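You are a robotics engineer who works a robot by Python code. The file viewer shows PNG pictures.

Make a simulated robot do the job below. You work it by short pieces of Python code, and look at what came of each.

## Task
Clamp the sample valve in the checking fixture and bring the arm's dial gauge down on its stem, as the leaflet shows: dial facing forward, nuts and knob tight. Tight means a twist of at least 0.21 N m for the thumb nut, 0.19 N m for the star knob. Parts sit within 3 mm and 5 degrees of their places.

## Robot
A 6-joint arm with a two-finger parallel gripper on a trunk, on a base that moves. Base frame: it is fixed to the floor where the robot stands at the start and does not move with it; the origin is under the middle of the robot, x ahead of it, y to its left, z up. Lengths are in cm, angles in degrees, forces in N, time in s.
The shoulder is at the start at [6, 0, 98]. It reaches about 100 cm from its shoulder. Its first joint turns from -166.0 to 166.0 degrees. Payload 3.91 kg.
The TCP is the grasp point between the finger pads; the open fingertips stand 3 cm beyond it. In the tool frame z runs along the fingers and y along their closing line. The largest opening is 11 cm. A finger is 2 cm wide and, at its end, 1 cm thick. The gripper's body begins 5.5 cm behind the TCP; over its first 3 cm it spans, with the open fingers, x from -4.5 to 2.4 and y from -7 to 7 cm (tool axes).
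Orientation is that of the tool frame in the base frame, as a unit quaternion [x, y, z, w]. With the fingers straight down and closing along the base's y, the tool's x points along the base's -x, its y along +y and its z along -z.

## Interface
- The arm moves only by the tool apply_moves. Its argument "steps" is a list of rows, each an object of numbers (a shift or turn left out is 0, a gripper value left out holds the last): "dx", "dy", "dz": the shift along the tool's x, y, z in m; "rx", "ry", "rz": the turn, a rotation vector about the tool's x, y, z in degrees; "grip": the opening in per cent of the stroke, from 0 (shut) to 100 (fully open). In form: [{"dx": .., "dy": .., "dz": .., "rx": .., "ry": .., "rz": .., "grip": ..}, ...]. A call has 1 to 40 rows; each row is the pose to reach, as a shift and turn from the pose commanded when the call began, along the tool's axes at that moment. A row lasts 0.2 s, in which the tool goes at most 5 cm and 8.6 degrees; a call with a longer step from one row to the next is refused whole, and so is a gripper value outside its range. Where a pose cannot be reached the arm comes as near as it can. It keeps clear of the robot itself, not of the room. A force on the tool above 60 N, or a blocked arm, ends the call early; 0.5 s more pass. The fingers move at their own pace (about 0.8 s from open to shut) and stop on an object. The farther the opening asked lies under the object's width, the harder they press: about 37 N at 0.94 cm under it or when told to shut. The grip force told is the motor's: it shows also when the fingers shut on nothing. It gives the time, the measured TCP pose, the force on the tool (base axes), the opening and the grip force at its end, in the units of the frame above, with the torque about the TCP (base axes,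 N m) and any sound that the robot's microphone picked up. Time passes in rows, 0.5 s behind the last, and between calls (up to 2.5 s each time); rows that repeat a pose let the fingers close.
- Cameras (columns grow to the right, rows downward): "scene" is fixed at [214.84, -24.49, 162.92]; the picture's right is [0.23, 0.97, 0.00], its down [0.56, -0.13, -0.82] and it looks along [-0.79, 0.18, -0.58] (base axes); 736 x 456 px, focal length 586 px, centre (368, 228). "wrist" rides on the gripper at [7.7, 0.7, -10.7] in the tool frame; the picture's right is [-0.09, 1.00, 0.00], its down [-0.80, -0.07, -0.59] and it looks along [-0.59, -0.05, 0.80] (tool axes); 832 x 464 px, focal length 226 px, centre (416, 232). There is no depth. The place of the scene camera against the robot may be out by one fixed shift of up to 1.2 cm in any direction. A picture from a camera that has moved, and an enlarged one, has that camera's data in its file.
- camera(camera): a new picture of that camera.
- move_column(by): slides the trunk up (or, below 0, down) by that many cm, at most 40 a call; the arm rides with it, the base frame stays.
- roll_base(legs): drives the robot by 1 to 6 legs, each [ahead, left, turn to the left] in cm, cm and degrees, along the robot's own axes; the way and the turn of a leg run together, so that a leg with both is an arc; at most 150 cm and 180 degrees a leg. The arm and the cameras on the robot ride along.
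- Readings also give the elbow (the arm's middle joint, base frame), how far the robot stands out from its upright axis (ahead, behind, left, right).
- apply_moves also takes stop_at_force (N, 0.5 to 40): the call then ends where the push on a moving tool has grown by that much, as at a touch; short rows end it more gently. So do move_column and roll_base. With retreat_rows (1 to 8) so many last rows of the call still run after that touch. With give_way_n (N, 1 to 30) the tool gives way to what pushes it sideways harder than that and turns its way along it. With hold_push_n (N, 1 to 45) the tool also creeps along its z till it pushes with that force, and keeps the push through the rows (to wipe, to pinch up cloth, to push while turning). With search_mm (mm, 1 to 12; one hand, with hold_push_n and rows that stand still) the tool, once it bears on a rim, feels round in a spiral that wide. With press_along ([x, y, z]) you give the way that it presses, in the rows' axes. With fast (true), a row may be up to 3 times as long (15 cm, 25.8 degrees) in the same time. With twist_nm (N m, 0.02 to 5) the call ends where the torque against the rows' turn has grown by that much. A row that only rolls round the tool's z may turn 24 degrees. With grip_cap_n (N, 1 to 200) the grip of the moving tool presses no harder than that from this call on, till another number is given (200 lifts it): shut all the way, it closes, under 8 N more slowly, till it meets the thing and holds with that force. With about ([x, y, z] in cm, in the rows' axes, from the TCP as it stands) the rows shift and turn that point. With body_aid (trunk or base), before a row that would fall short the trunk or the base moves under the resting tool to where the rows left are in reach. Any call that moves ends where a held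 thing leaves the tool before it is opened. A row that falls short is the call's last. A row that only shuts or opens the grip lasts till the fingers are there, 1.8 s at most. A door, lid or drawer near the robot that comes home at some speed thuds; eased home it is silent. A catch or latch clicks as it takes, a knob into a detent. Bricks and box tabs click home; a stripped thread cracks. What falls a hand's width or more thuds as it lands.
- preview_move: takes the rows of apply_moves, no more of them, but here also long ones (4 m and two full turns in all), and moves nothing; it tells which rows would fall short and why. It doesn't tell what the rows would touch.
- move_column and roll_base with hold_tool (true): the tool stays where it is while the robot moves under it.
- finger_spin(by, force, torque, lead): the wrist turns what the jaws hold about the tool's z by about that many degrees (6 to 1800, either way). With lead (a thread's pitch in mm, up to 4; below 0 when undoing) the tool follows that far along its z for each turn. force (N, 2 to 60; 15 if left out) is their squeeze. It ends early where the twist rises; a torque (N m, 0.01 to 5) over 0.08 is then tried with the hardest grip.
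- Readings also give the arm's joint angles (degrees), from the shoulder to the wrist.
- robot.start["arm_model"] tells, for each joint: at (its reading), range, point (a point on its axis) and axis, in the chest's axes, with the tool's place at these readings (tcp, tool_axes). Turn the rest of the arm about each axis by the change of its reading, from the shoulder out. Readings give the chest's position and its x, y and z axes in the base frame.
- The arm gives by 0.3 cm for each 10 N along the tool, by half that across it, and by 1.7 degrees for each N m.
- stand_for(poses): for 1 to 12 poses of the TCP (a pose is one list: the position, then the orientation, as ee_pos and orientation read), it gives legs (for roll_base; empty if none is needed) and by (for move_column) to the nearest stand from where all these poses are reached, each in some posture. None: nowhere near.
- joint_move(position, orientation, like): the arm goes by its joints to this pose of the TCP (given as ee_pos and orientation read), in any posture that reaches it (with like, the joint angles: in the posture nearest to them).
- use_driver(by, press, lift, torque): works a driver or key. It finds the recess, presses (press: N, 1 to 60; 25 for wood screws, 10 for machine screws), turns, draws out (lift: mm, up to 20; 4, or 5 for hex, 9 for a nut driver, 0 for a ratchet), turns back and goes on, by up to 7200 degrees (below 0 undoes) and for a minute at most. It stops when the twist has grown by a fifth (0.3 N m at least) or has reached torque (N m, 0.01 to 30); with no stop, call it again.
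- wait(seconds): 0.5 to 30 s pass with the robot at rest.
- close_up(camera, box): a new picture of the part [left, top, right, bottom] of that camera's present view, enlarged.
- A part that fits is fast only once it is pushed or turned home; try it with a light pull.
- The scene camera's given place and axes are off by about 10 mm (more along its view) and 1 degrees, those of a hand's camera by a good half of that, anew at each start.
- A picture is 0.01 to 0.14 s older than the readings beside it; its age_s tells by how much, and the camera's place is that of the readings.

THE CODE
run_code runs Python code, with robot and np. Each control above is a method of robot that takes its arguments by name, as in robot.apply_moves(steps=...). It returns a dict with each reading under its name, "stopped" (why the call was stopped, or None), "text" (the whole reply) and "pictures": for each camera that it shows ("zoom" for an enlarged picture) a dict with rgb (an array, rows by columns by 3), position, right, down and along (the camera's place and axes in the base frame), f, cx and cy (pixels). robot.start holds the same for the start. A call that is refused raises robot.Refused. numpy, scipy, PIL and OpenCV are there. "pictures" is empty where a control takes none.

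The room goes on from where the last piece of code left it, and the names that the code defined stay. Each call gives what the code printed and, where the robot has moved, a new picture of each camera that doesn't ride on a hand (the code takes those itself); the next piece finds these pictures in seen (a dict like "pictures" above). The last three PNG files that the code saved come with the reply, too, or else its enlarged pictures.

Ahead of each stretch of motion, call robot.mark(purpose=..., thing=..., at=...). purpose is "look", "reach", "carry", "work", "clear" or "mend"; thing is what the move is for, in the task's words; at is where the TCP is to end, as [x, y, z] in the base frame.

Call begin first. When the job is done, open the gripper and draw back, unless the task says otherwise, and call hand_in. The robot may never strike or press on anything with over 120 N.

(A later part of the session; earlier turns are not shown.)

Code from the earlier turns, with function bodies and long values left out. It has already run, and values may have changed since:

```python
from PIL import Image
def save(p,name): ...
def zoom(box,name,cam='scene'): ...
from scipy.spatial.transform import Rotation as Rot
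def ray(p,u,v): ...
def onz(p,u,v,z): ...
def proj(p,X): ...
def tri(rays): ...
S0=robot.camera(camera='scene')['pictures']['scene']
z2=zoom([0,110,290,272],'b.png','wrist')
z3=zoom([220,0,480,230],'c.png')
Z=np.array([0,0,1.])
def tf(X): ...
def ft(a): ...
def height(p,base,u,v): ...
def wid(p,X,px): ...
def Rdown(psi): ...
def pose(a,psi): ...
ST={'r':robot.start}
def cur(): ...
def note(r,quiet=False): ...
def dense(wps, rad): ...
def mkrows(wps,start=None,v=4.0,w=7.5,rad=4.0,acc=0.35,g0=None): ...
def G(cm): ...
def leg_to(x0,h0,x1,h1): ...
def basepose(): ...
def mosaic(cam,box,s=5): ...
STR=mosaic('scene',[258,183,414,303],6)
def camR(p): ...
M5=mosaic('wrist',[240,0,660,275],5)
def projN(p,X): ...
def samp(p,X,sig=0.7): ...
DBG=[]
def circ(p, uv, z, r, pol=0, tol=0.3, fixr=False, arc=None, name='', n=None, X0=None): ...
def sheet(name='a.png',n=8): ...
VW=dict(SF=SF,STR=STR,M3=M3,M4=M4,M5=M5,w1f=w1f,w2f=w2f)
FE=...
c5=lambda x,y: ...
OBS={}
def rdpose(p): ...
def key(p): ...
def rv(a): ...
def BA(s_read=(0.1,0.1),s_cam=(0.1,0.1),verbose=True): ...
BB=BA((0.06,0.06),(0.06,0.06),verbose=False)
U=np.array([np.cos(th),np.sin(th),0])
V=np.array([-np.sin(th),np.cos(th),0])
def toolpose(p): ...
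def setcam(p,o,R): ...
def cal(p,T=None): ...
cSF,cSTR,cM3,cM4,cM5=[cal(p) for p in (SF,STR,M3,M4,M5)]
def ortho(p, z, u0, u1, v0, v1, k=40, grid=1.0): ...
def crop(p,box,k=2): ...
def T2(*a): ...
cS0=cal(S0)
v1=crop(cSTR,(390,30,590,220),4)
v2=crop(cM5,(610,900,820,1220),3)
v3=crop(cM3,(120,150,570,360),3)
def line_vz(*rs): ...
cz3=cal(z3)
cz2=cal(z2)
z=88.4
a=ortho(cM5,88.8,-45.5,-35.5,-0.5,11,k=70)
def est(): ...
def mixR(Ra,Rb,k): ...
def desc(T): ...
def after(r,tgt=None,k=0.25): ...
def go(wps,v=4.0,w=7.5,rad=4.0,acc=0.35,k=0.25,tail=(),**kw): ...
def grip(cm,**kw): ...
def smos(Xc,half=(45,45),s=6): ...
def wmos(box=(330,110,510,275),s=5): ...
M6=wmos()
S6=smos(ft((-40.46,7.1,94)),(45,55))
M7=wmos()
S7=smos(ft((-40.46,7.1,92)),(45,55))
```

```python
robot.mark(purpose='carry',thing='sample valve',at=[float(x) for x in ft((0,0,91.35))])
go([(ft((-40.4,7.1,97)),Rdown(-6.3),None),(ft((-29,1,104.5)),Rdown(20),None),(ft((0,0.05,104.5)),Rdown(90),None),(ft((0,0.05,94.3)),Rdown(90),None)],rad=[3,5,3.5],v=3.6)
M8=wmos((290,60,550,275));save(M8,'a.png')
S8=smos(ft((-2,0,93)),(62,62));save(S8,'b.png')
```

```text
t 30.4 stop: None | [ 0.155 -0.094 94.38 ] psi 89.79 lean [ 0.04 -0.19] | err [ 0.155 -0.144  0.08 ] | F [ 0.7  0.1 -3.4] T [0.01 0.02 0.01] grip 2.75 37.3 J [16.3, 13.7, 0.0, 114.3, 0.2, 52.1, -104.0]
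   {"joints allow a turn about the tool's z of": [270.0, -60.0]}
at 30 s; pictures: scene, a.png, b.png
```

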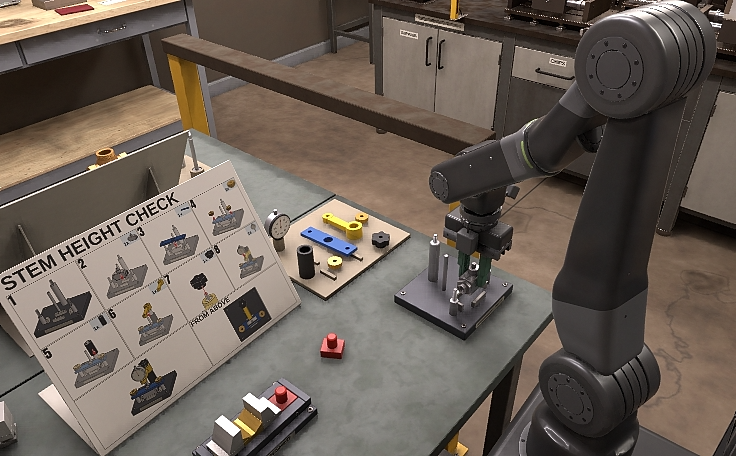

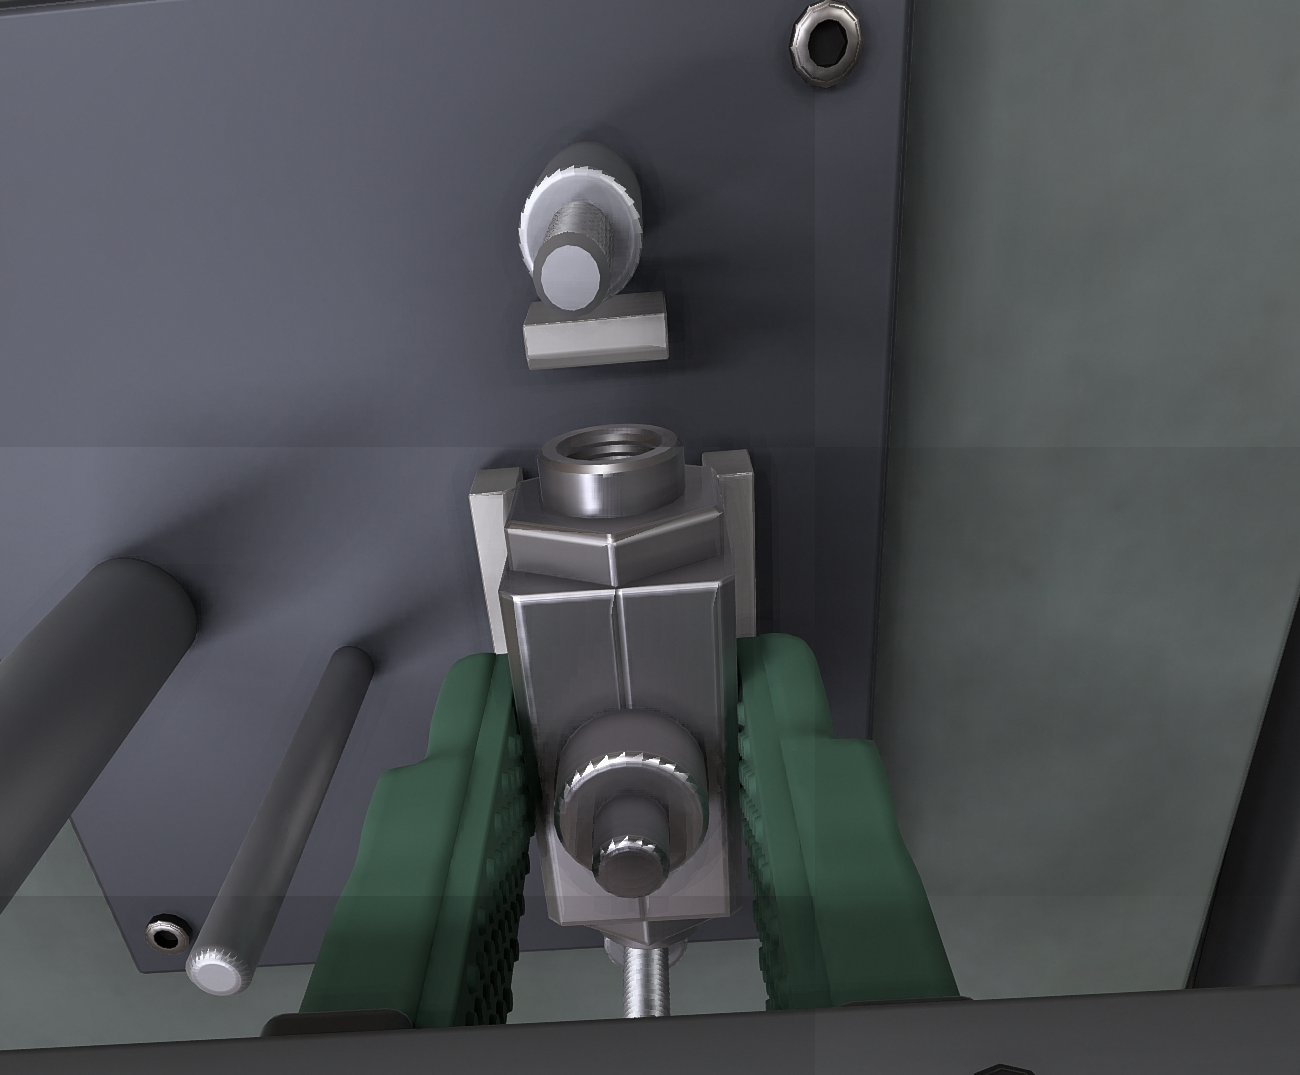

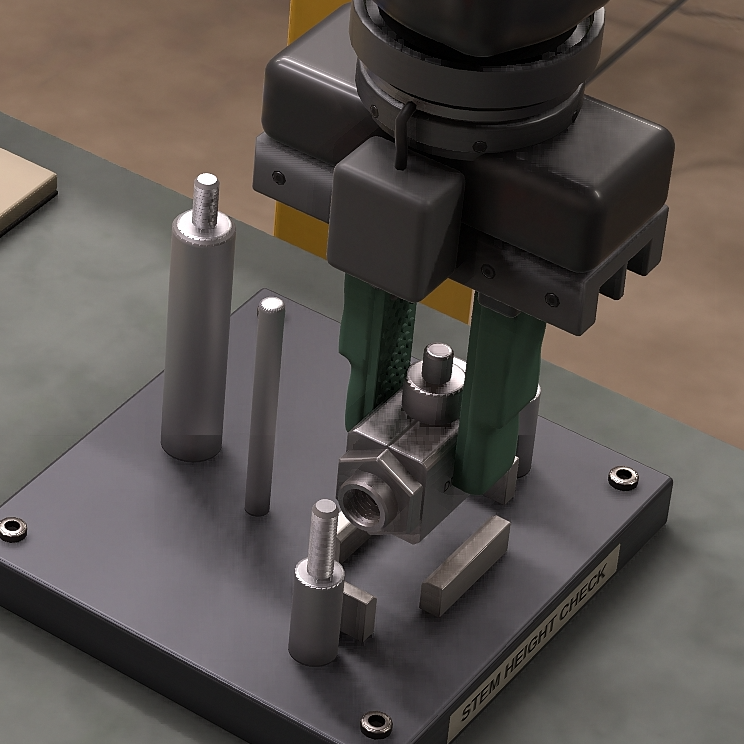

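```python
VW.pop('M6',None)
_cal=cal
def cal(p,T=None):
    p=p.get('raw',p);q=_cal(p,T);q['raw']=p;return q
def rawify(q):
    w=robot.camera(camera=q['cam'])['pictures'][q['cam']];p=dict(q)
    for k_ in('position','right','down','along'): p[k_]=np.array(w[k_])
    q['raw']=p;return q
rawify(M8);rawify(S8)
def marks(vn,q,names,pol={}):
    VW[vn]=q['raw']
    for fn in names:
        z,r_,pl=FE[fn];X0=BB['X'][fn];uv=proj(q,X0)
        uv2,c,rr=circ(q,uv,X0[2],r_,pol.get(fn,pl),name=vn+' '+fn,tol=0.4)
        uv2,c,rr=circ(q,uv2,X0[2],r_,pol.get(fn,pl),name=vn+' '+fn,tol=0.25);DBG.pop(-2)
        OBS[(vn,fn)]=uv2;print(fn,'off',(tf(c)-tf(X0))[:2],'r %.3f'%rr)
marks('M8',M8,['studR','sFR','sBL','pin'])
sheet('a.png',4)
BB=BA((0.06,0.08),(0.06,0.08),verbose=False)
print([(v,f,e.round(1)) for v,f,e in BB['det'] if v=='M8'])
M8=cal(M8);S8=cal(S8);print(desc(M8['T']))
for n in('studL','studR','col','pin'): print(n,tf(BB['X'][n]))
a=crop(S8,(320,330,500,560),4);save(a,'b.png')
print('stem',T2(S8,(438,350),M8,(632,873)))
t,R=M8['T'];zt=t[2]-1.37
print('ridge',tf(onz(M8,617,588,zt)),tf(onz(M8,644,921,zt)))
```

```text
studR off [-0.028  0.025] r 0.298
sFR off [-0.016  0.037] r 0.257
sBL off [-0.057  0.011] r 0.253
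pin off [-0.073 -0.066] r 0.306
cost 33.95265603828712 he [ 0.056 -0.068 -0.477  0.229  0.009 -0.784] +- [0.027 0.015 0.104 0.043 0.056 0.052] 
 scene [ 0.254  0.77  -1.465 -0.965  0.4   -0.405] fg [-0.041  0.073  0.009] fs [ 0. -0.]
[('M8', 'studR', array([-0.,  0.])), ('M8', 'sFR', array([-0.,  0.])), ('M8', 'sBL', array([0.1, 0.2])), ('M8', 'pin', array([-0.1, -0.7]))]
[ 0.17  -0.115 94.344] psi 89.80 lean [ 0.04 -0.21]
studL [-0.011 -5.592 92.691]
studR [-0.01   5.609 92.694]
col [-8.536  0.011 97.515]
pin [-5.016 -1.294 95.209]
stem (array([ 0.152, -0.098, 95.215]), 0.027)
ridge [ 0.19   2.382 92.974] [ 0.145 -2.664 92.974]
at 30 s; pictures: a.png, b.png
```

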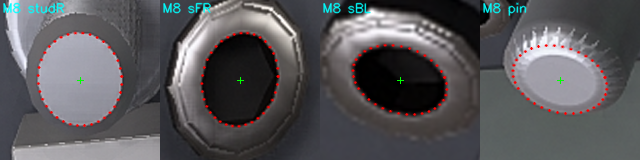

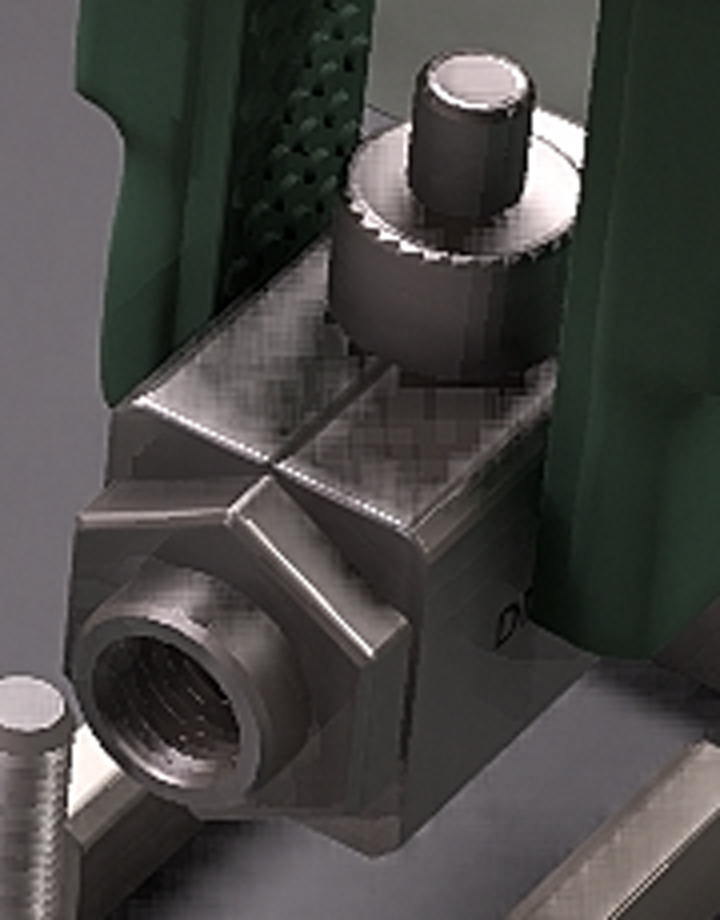

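```python
def rel(du=0,dv=0,dz=0,dpsi=0,lu=0,lv=0,base=None,g=None):
    # lu, lv: change of the lean of tool z towards +u, +v (deg)
    p,R=ST['cmd'] if base is None else base
    return (p+du*U+dv*V+dz*Z,rv(dpsi*Z)@rv(-lu*V+lv*U)@R,g)
print(desc(rel(lu=1,lv=2)[:2]),desc(ST['cmd']))
r=go([rel(-0.17,0.12,-0.7,0.45,0,0.2),rel(-0.17,0.12,-3.35,0.45,0,0.2)],v=0.45,rad=0.3,stop_at_force=7)
S9=smos(ft((-2,0,93)),(62,62));save(S9,'b.png')
q,c,rr=circ(S9,proj(S9,ft((0,0,92.15))),92.15,0.3,0,name='stem');print(tf(c));DBG.clear()
```

```text
[ 0.039  0.014 94.32 ] psi 89.96 lean [1.01 1.95] [ 0.039  0.014 94.32 ] psi 89.95 lean [ 0.01 -0.05]
t 32.5 stop: stopped in row 8: the force on the tool changed by as much as was asked; the commanded pose now lies on the row's line, as far along as the tool got | [-0.068  0.162 92.117] psi 90.23 lean [ 0.06 -0.25] | err [0.063 0.028 1.147] | F [ 1.9 -1.4 -3.3] T [-0.02 -0.03  0.01] grip 2.75 36.6 J [16.6, 16.9, 0.0, 115.3, 0.2, 47.9, -104.8]
   {"joints allow a turn about the tool's z of": [270.0, -60.0], 'stopped in row 8': "the force on the tool changed by as much as was asked; the commanded pose now lies on the row's line, as far along as the tool got"}
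[ 0.095 -0.04  92.15 ]
at 33 s; pictures: scene, b.png
```

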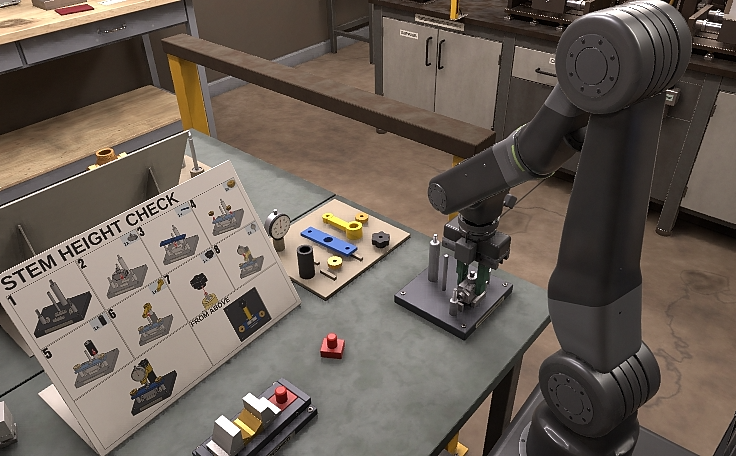

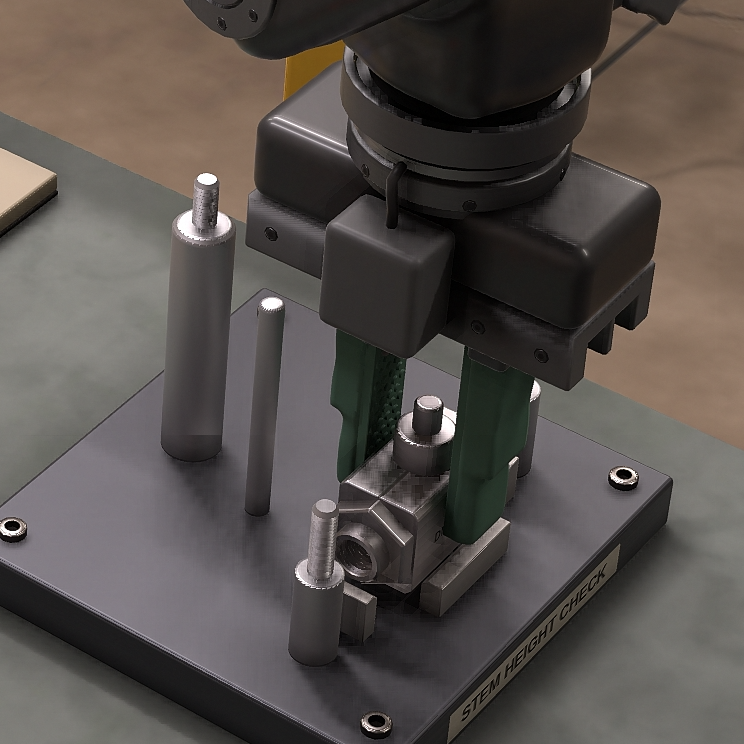

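```python
M9=wmos((290,30,550,275));save(M9,'a.png')
marks('M9',M9,['studR','sFR','sBL']);DBG.clear()
BB=BA((0.06,0.08),(0.06,0.08),verbose=False)
M9=cal(M9);S9=cal(S9);print(desc(M9['T']))
print('stem',T2(S9,tuple(q),M9,(632,873+150)))
t,R=M9['T'];zt=t[2]-1.3
print('ridge',tf(onz(M9,617,588+150,zt)),tf(onz(M9,644,921+150,zt)))
save(crop(M9,(430,300,800,760),2.5),'b.png')
```

```text
studR off [0.012 0.07 ] r 0.295
sFR off [-0.005  0.062] r 0.255
sBL off [0.013 0.098] r 0.251
cost 37.328034147316316 he [ 0.048 -0.069 -0.469  0.228  0.016 -0.786] +- [0.025 0.014 0.104 0.042 0.055 0.051] 
 scene [ 0.261  0.763 -1.461 -0.966  0.397 -0.407] fg [-0.042  0.069  0.009] fs [ 0. -0.]
[-0.073  0.116 92.141] psi 90.26 lean [ 0.08 -0.25]
stem (array([ 0.05 , -0.276, 92.361]), 0.162)
ridge [-0.069  2.64  90.841] [-0.075 -2.376 90.841]
at 33 s; pictures: a.png, b.png
```

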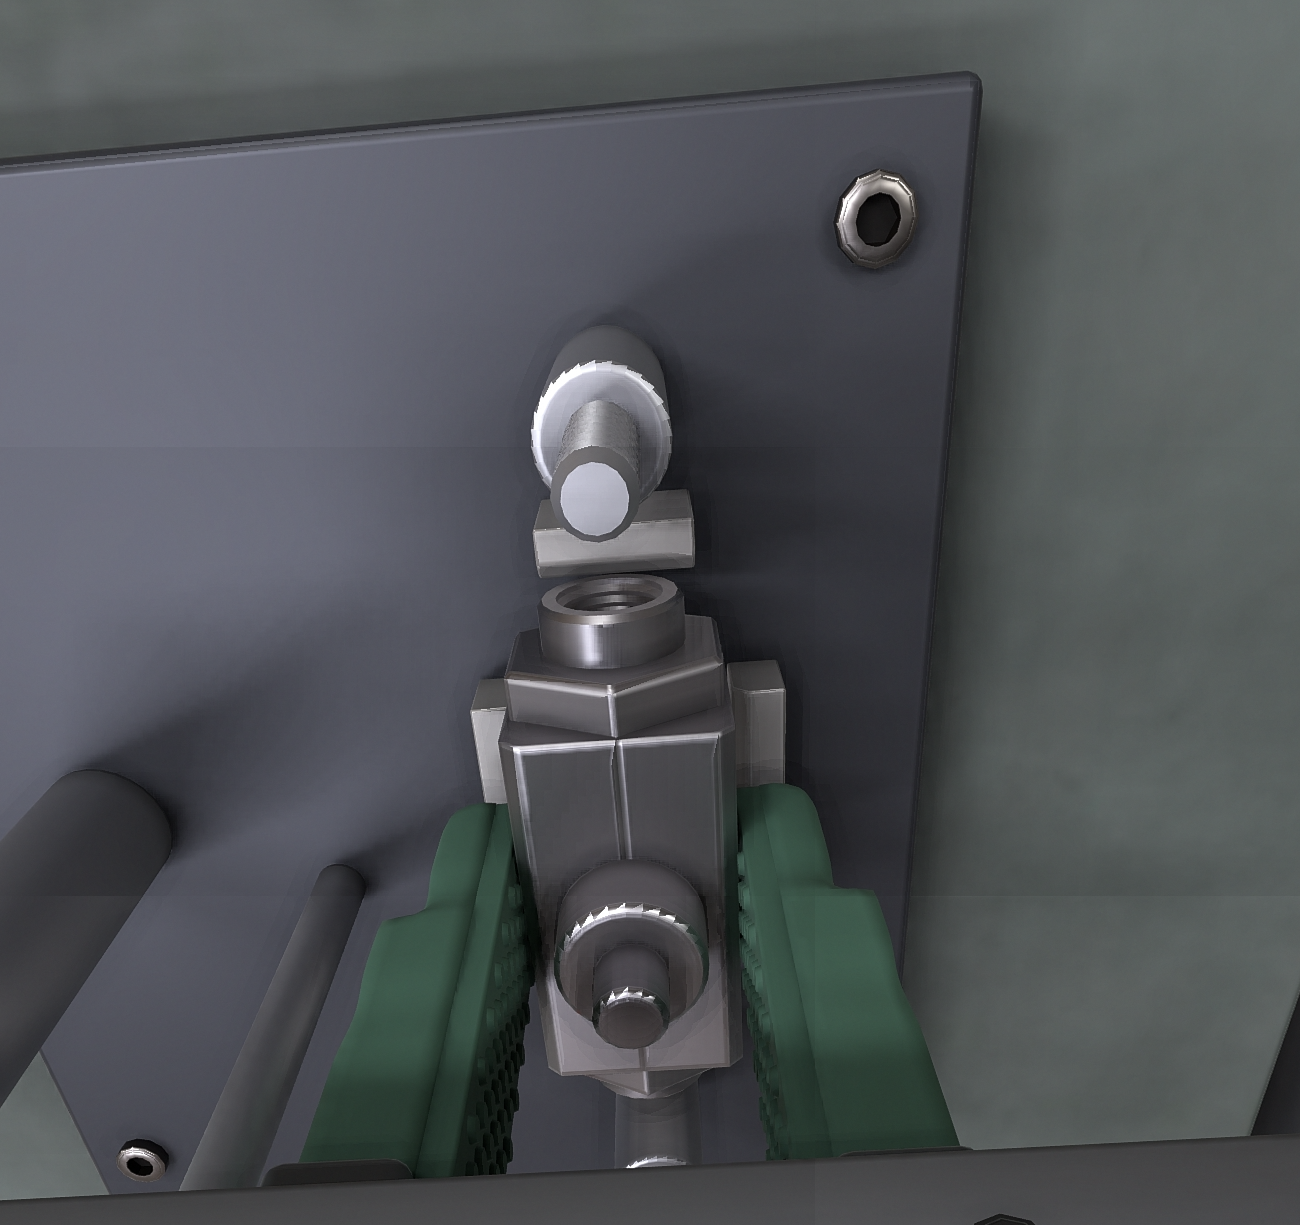

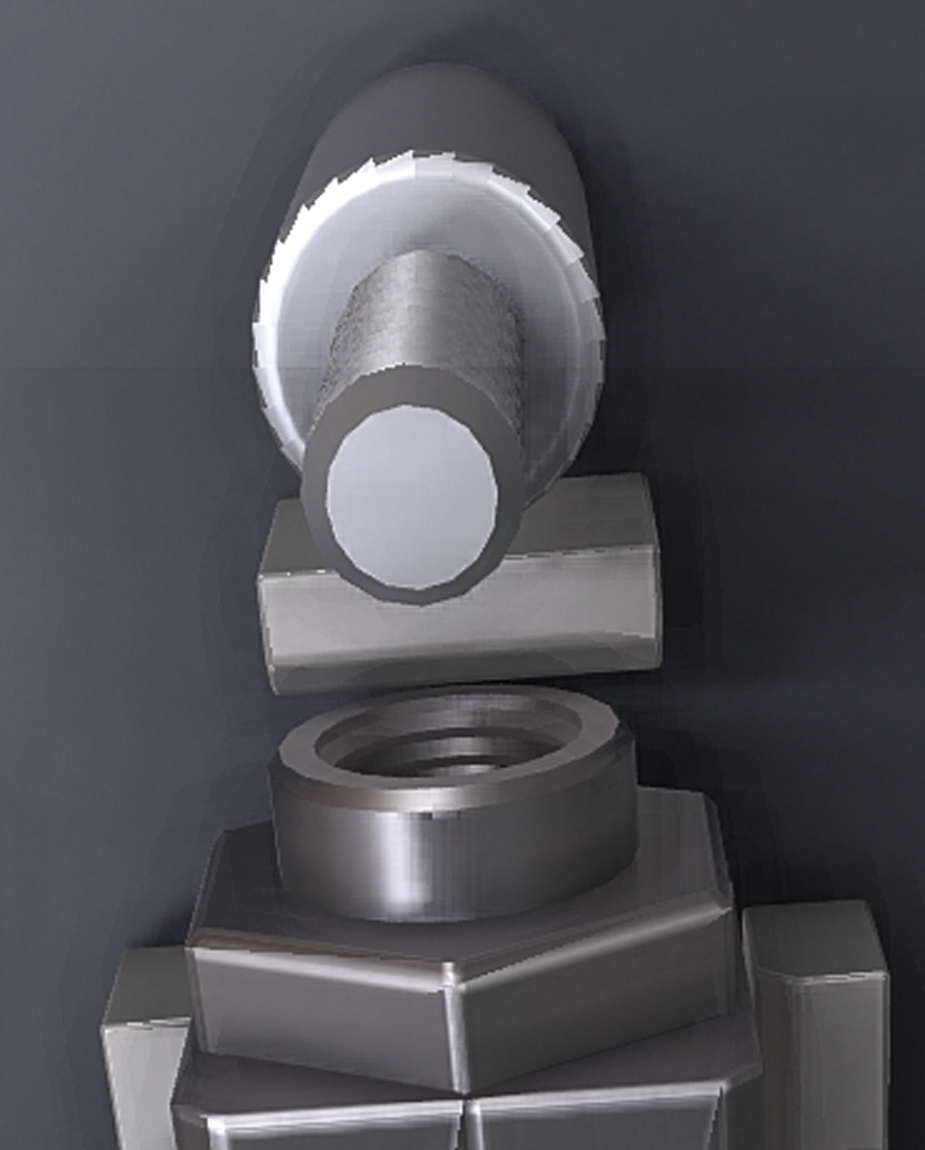

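```python
r=go([rel(0.06,-0.1,-0.1,-0.1),rel(0.06,-0.1,-1.1,-0.1)],v=0.3,rad=0.1,stop_at_force=10)
S9=smos(ft((-2,0,93)),(62,62));save(S9,'b.png')
q,c,rr=circ(S9,proj(S9,ft((0,0,92.15))),92.15,0.3,0,name='stem');print(tf(c));sheet('a.png',2)
```

```text
t 34.5 stop: stopped in row 6: the force on the tool changed by as much as was asked; the commanded pose now lies on the row's line, as far along as the tool got | [-0.033  0.074 91.372] psi 90.27 lean [-0.16 -0.17] | err [-0.026  0.012  0.354] | F [ 1.1 -0.5 -1.6] T [ 0.02  0.05 -0.01] grip 2.75 36.5 J [16.5, 17.7, 0.0, 116.0, 0.1, 46.2, -104.7]
   {"joints allow a turn about the tool's z of": [270.0, -60.0], 'stopped in row 6': "the force on the tool changed by as much as was asked; the commanded pose now lies on the row's line, as far along as the tool got"}
[-0.099  0.145 92.15 ]
at 34 s; pictures: scene, b.png, a.png
```

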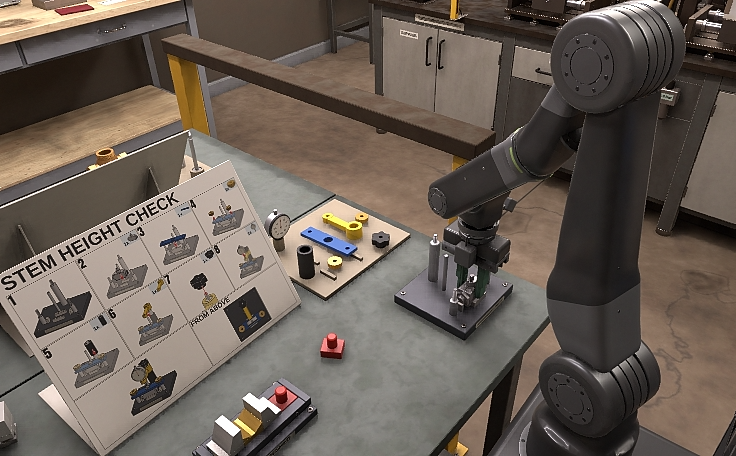

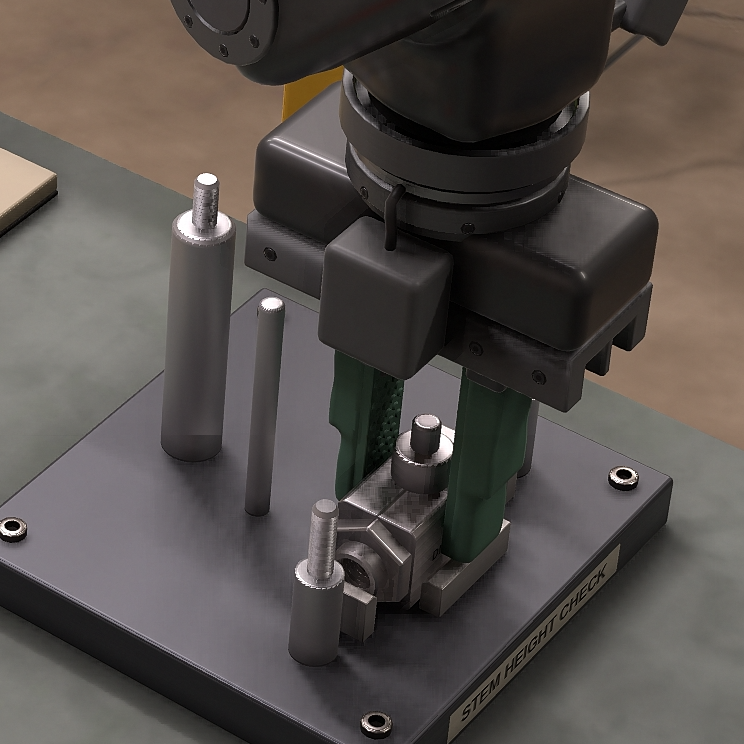

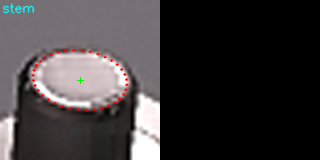

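```python
def Rt(psi,lu=0,lv=0): return rv(-lu*V+lv*U)@Rdown(psi)
robot.mark(purpose='clear',thing='sample valve',at=[float(x) for x in ft((0,0,103))])
grip(4.3)
Rb=Rt(0.3,3.8);barC=BB['X']['barC'].copy();print(tf(barC),tf(BB['X']['barF']))
Pb=barC-2.1*Rb[:,2]
robot.mark(purpose='reach',thing='clamp bar',at=[float(x) for x in Pb])
p0,R0=ST['cmd']
go([(p0+Z*8,R0,None),(ft((-1,0,104)),R0,None),(ft((-22,-3,104)),Rt(25,2),G(4.8)),(Pb-9*Rb[:,2],Rb,G(4.8)),(Pb-3.5*Rb[:,2],Rb,G(4.8))],rad=[1,3,6,4],v=4)
M10=wmos((310,20,530,275),4);save(M10,'a.png')
S10=smos(ft((-33,-4,91)),(60,50));save(S10,'b.png')
SV=smos(ft((-2,0,91)),(62,50));save(SV,'c.png')
```

```text
t 35.8 stop: None | [-0.008  0.086 91.323] psi 90.28 lean [-0.07 -0.11] | err [ 0.025  0.012 -0.049] | F [0.1 0.  1. ] T [0.02 0.02 0.01] grip 4.27 0.2 J [16.5, 17.8, 0.0, 116.0, 0.1, 46.1, -104.7]
   {'mean force': [-0.05, 0.23, -0.09], "joints allow a turn about the tool's z of": [270.0, -60.0]}
[-33.194  -3.866  87.101] [-27.605  -3.835  87.472]
t 40.8 stop: None | [-33.661  -4.006  92.506] psi 0.35 lean [4.07 0.18] | err [-0.095 -0.14  -0.183] | F [ 0.   0.  -0.2] T [ 0.03 -0.01 -0.01] grip 4.77 0.1 J [5.2, 51.9, 0.0, 55.2, -0.4, 76.9, -3.2]
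   {"joints allow a turn about the tool's z of": [170.0, -170.0]}
at 41 s; pictures: scene, a.png, b.png, c.png
```

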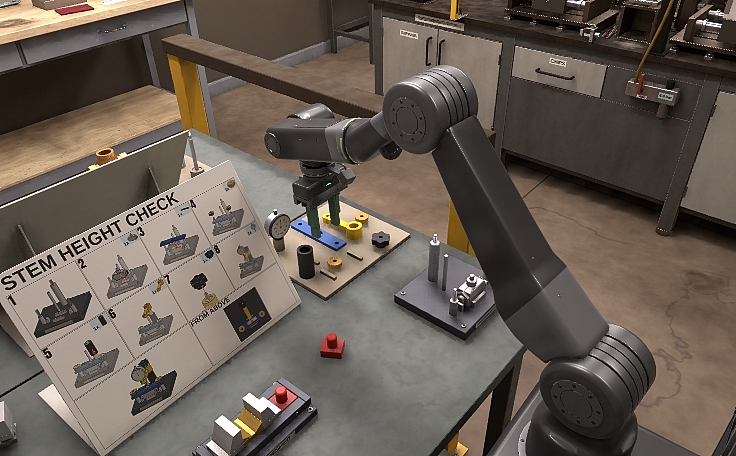

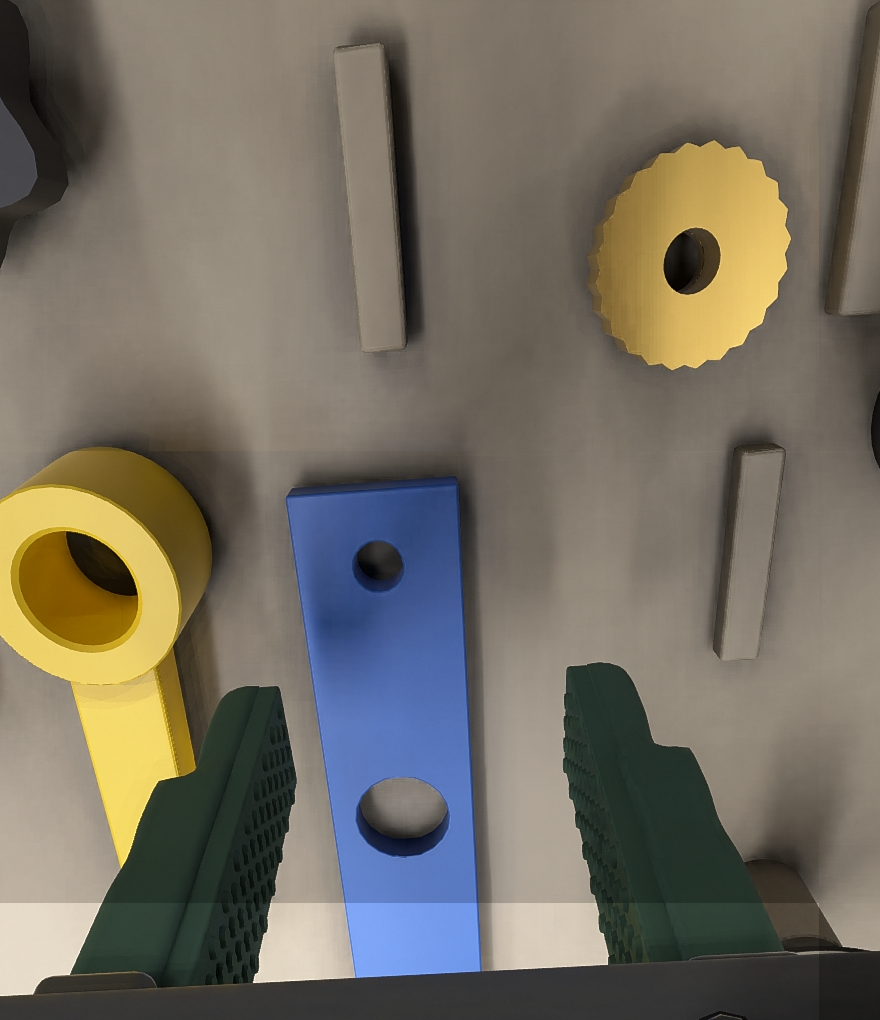

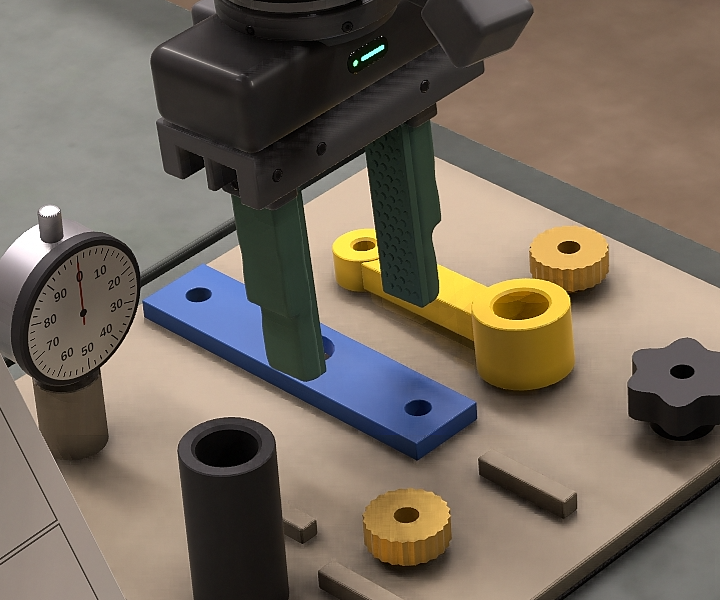

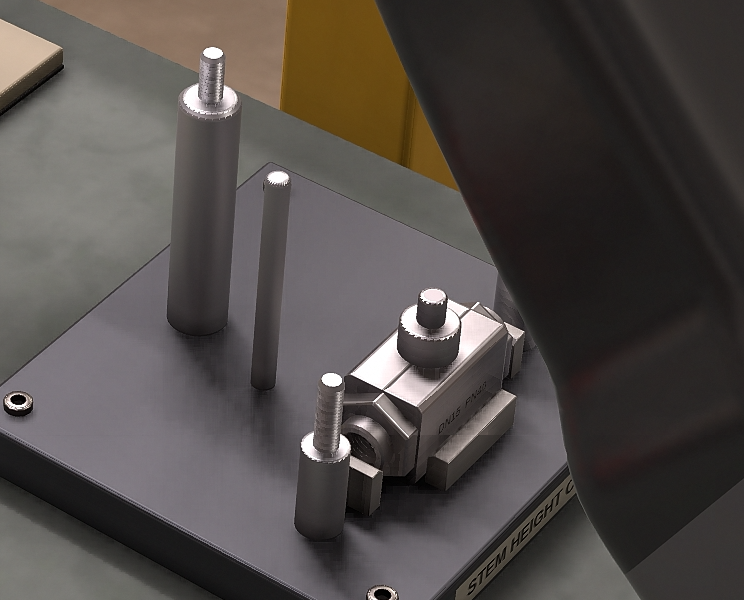

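```python
ims=[ortho(p,86.9,-46,-20,-12,10,k=20,grid=2) for p in (cSTR,S6,S7,S10)]
Image.fromarray(np.vstack([np.hstack(ims[:2]),np.hstack(ims[2:])])).save('a.png')
M10=wmos((250,0,580,275),4)
Image.fromarray(ortho(M10,86.6,-43,-21,-13,7,k=45)).save('b.png')
```

```text
at 41 s; pictures: a.png, b.png
```

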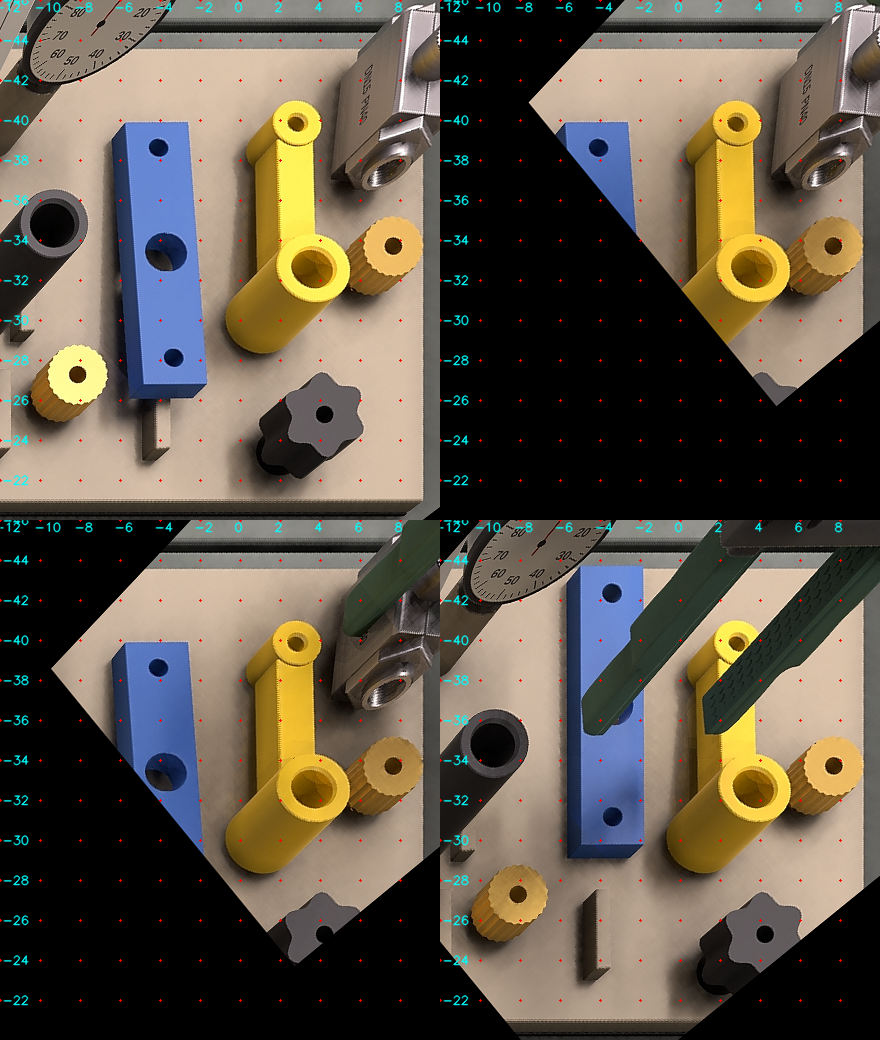

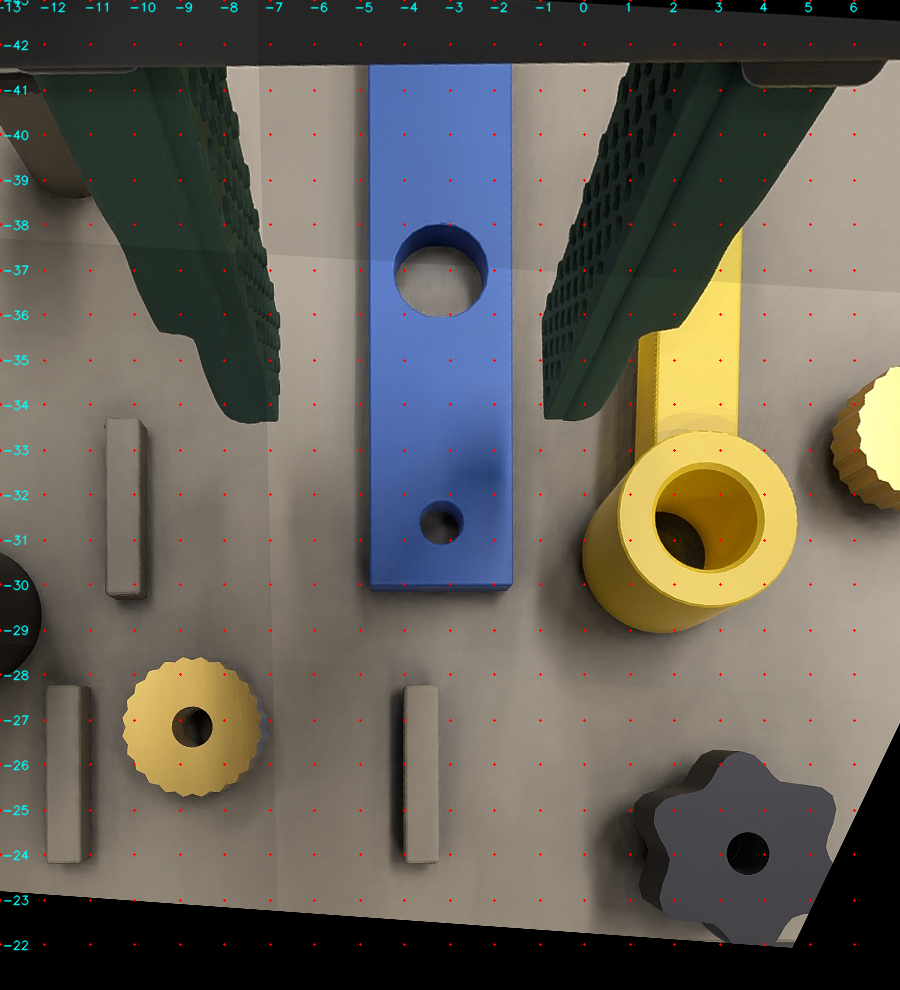

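```python
marks('M10',M10,['nut2','knob']);
for f_ in('barF','barC'):
    for v_ in list(VW): OBS.pop((v_,f_),None)
VW['S10']=S10['raw']
OBS[('M10','barF')]=circ(M10,proj(M10,ft((-31.38,-3.2,86.6))),86.6,0.48,0,name='F')[0]
OBS[('S10','barF')]=circ(S10,(418,407),86.6,0.48,1,name='F')[0]
BB=BA((0.06,0.08),(0.06,0.08),verbose=False)
M10=cal(M10);S10=cal(S10);cSTR=cal(STR);cM5=cal(M5);cS0=cal(S0);print(desc(M10['T']),'K',BB['K'])
zb=BB['X']['barF'][2];print('barF',tf(BB['X']['barF']))
q,c,rr=circ(M10,proj(M10,ft((-36.98,-3.2,86.6))),zb,1.04,0,tol=0.12,name='C');print('C',tf(c),rr);barC=c
q,c,rr=circ(M10,OBS[('M10','barF')],zb,0.48,0,name='F');print('F',tf(c),rr)
q,c,rr=circ(S10,(198,294),zb,0.48,1,name='B');print('B',tf(c),rr)
sheet('a.png',8)
d1=crop(cSTR,(20,140,220,430),3);d2=crop(cM5,(1370,940,1760,1290),2.5)
save(d1,'b.png');save(d2,'c.png')
```

```text
nut2 off [ 0.016 -0.023] r 0.433
knob off [-0.005 -0.084] r 0.434
cost 40.45446855015458 he [ 0.039 -0.074 -0.47   0.222  0.04  -0.806] +- [0.024 0.014 0.103 0.041 0.052 0.047] 
 scene [ 0.259  0.81  -1.418 -0.971  0.364 -0.373] fg [-0.043  0.067  0.006] fs [ 0. -0.]
[-33.671  -3.979  92.545] psi 0.34 lean [4.08 0.19] K [[ 2.301 -4.592 -6.36 ]
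 [ 2.299 -2.517 -6.361]
 [ 2.3    2.52  -6.36 ]
 [ 2.301  4.592 -6.362]]
barF [-31.405  -3.152  86.628]
C [-36.996  -3.171  86.628] 1.0478703740435857
F [-31.406  -3.153  86.628] 0.48937322053090665
B [-42.6    -3.196  86.628] 0.48404333375363495
at 41 s; pictures: a.png, b.png, c.png
```

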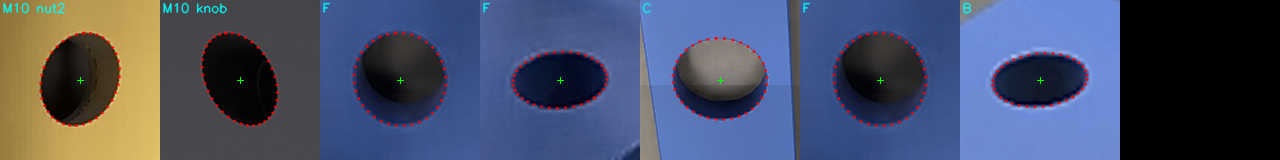

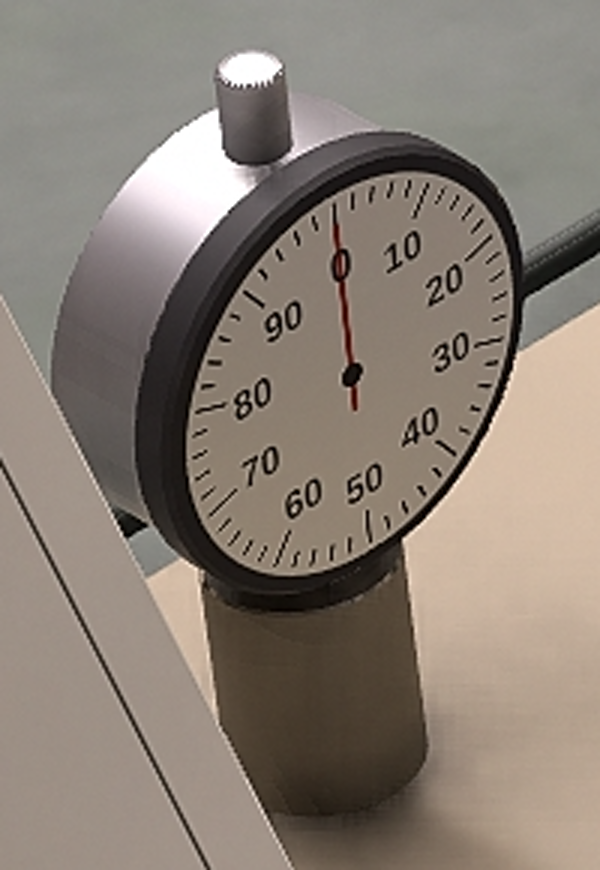

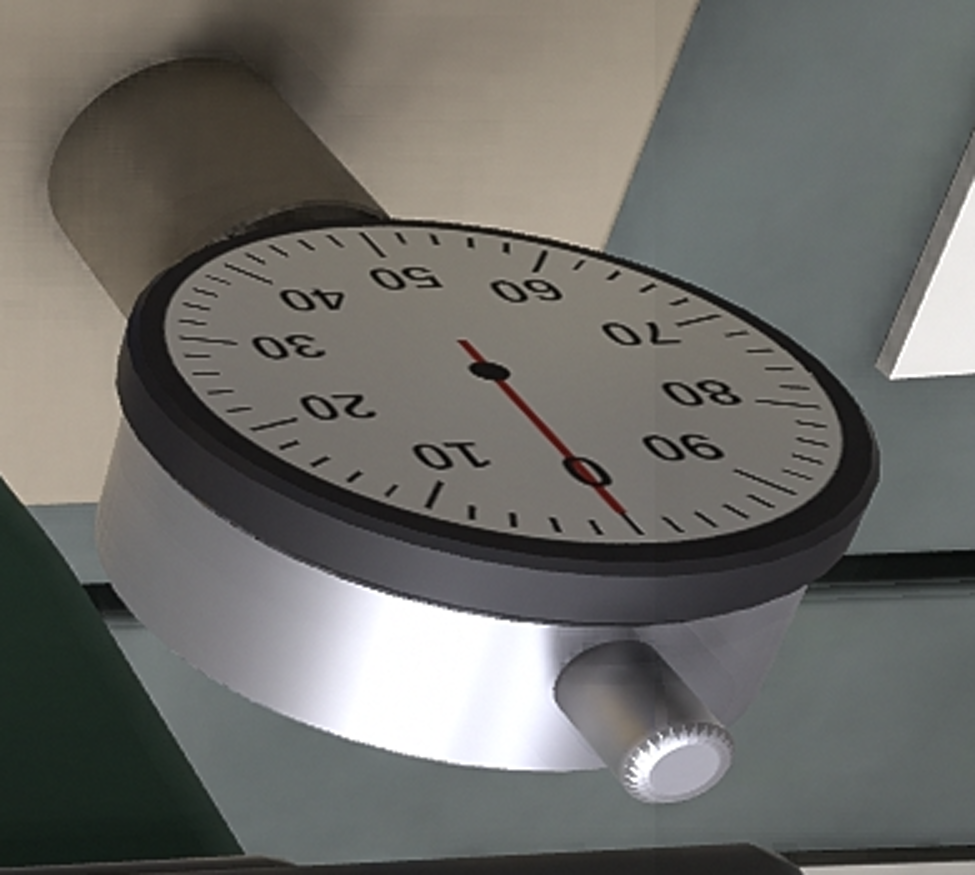

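```python
pairs={'c':((351,375),(488,371)),'10':((418,217),(441,482)),'20':((467,261),(297,419)),'30':((475,346),(236,343)),'40':((440,439),(280,284)),'50':((367,510),(385,256)),'60':((290,530),(536,272)),'70':((238,489),(678,324)),'80':((225,405),(756,401)),'90':((266,308),(735,470)),'cap':((251,68),(688,767))}
DP={}
for n,(a,b) in pairs.items():
    DP[n],e=T2(d1,a,d2,b);print(n,DP[n],e)
P=np.array([DP[str(k)] for k in range(10,100,10)]);m=P.mean(0);n_=np.linalg.svd(P-m)[2][2];n_*=np.sign(n_[0]);print('normal',n_,'yaw',np.degrees(np.arctan2(n_[1],n_[0])))
print('up', DP['10']+DP['90']-DP['40']-DP['60'])
```

```text
c [-38.961 -11.592  92.005] 0.001
10 [-38.878 -10.424  93.637] 0.017
20 [-38.929  -9.738  92.627] 0.008
30 [-38.96   -9.74   91.412] 0.005
40 [-38.921 -10.468  90.52 ] 0.025
50 [-38.976 -11.597  90.087] 0.001
60 [-38.975 -12.747  90.451] 0.004
70 [-38.93  -13.442  91.443] 0.006
80 [-38.941 -13.456  92.621] 0.005
90 [-38.899 -12.738  93.603] 0.016
cap [-40.052 -11.608  95.803] 0.017
normal [ 1.    -0.003 -0.019] yaw -0.1580171957226059
up [0.12  0.053 6.268]
at 41 s; pictures: none, as the robot has not moved
```

```python
robot.mark(purpose='reach',thing='clamp bar',at=[float(x) for x in ft((-35.6,-3.17,89.0))])
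go([(ft((-35.5,-3.17,91.0)),Rt(0.2),None),(ft((-35.55,-3.17,89.03)),Rt(0.2),None)],rad=1.0,v=1.5,w=3,tail=[G(2.0)])
M11=wmos((310,20,530,275),4);save(M11,'a.png')
S11=smos(ft((-34,-4,90)),(60,50));save(S11,'b.png')
```

```text
t 42.8 stop: None | [-35.57   -3.183  89.022] psi 0.47 lean [0.23 0.25] | err [-0.02  -0.013 -0.008] | F [ 0.2 -0.4  5.3] T [-0.11 -0.05  0.06] grip 3.17 37.1 J [5.8, 55.1, 0.0, 55.0, -0.2, 70.0, -4.1]
   {"joints allow a turn about the tool's z of": [170.0, -160.0]}
at 43 s; pictures: scene, a.png, b.png
```

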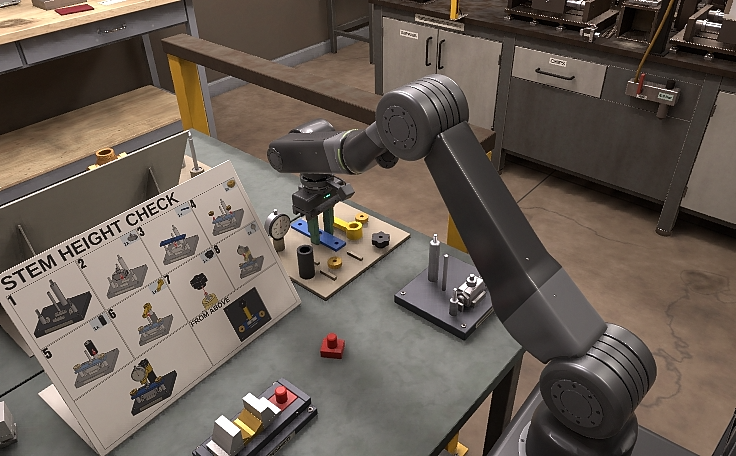

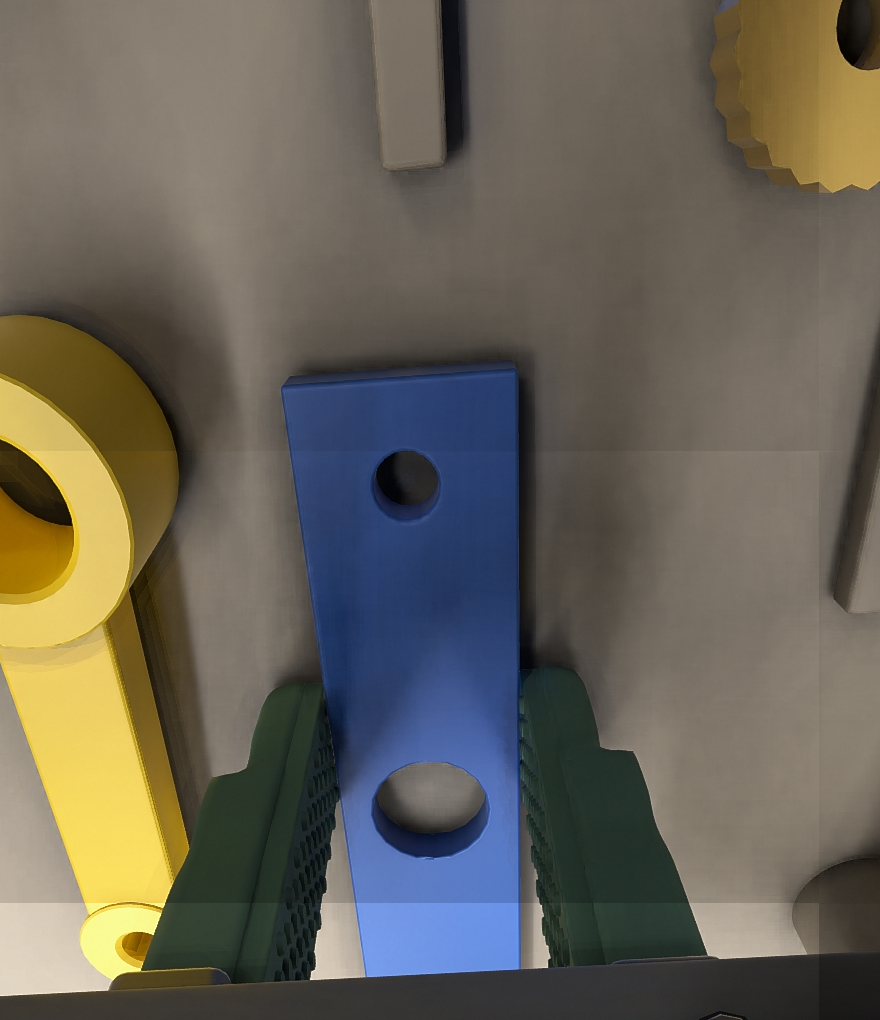

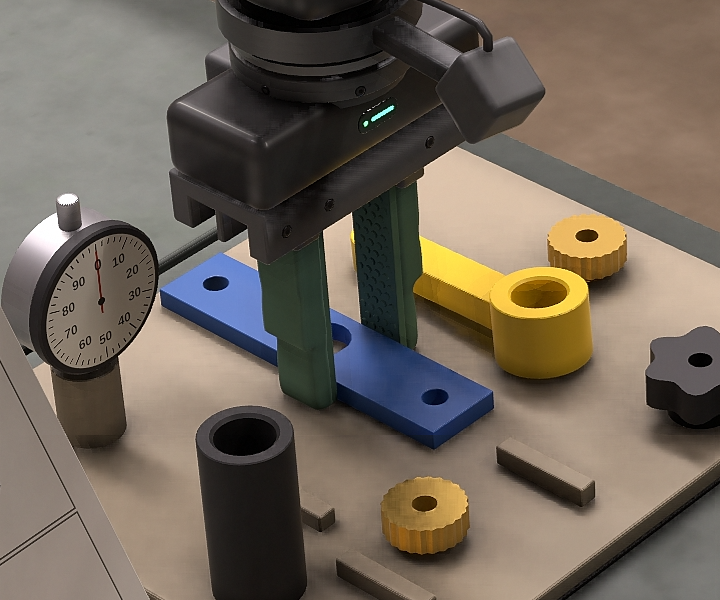

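```python
robot.mark(purpose='carry',thing='clamp bar',at=[float(x) for x in ft((0,1.43,93.2))])
p0,R0=ST['cmd']
go([(p0+Z*9,R0,None),(ft((-27,-1.5,104)),Rt(15),None),(ft((0,1.43,104)),Rt(90.2),None),(ft((0,1.43,96.6)),Rt(90.2),None)],rad=[3,5,3.5],v=3.6,acc=0.25)
M12=wmos((290,0,550,275),4);save(M12,'a.png')
S12=smos(ft((-2,0,93)),(66,62));save(S12,'b.png')
```

```text
t 47.5 stop: None | [ 0.05   1.397 96.605] psi 90.25 lean [0.12 0.23] | err [ 0.05  -0.033  0.005] | F [-0.9 -0.4 -1.7] T [ 0.04 -0.    0.  ] grip 3.17 36.7 J [18.7, 12.0, 0.0, 111.3, -0.3, 56.6, -106.7]
   {"joints allow a turn about the tool's z of": [280.0, -60.0]}
at 47 s; pictures: scene, a.png, b.png
```

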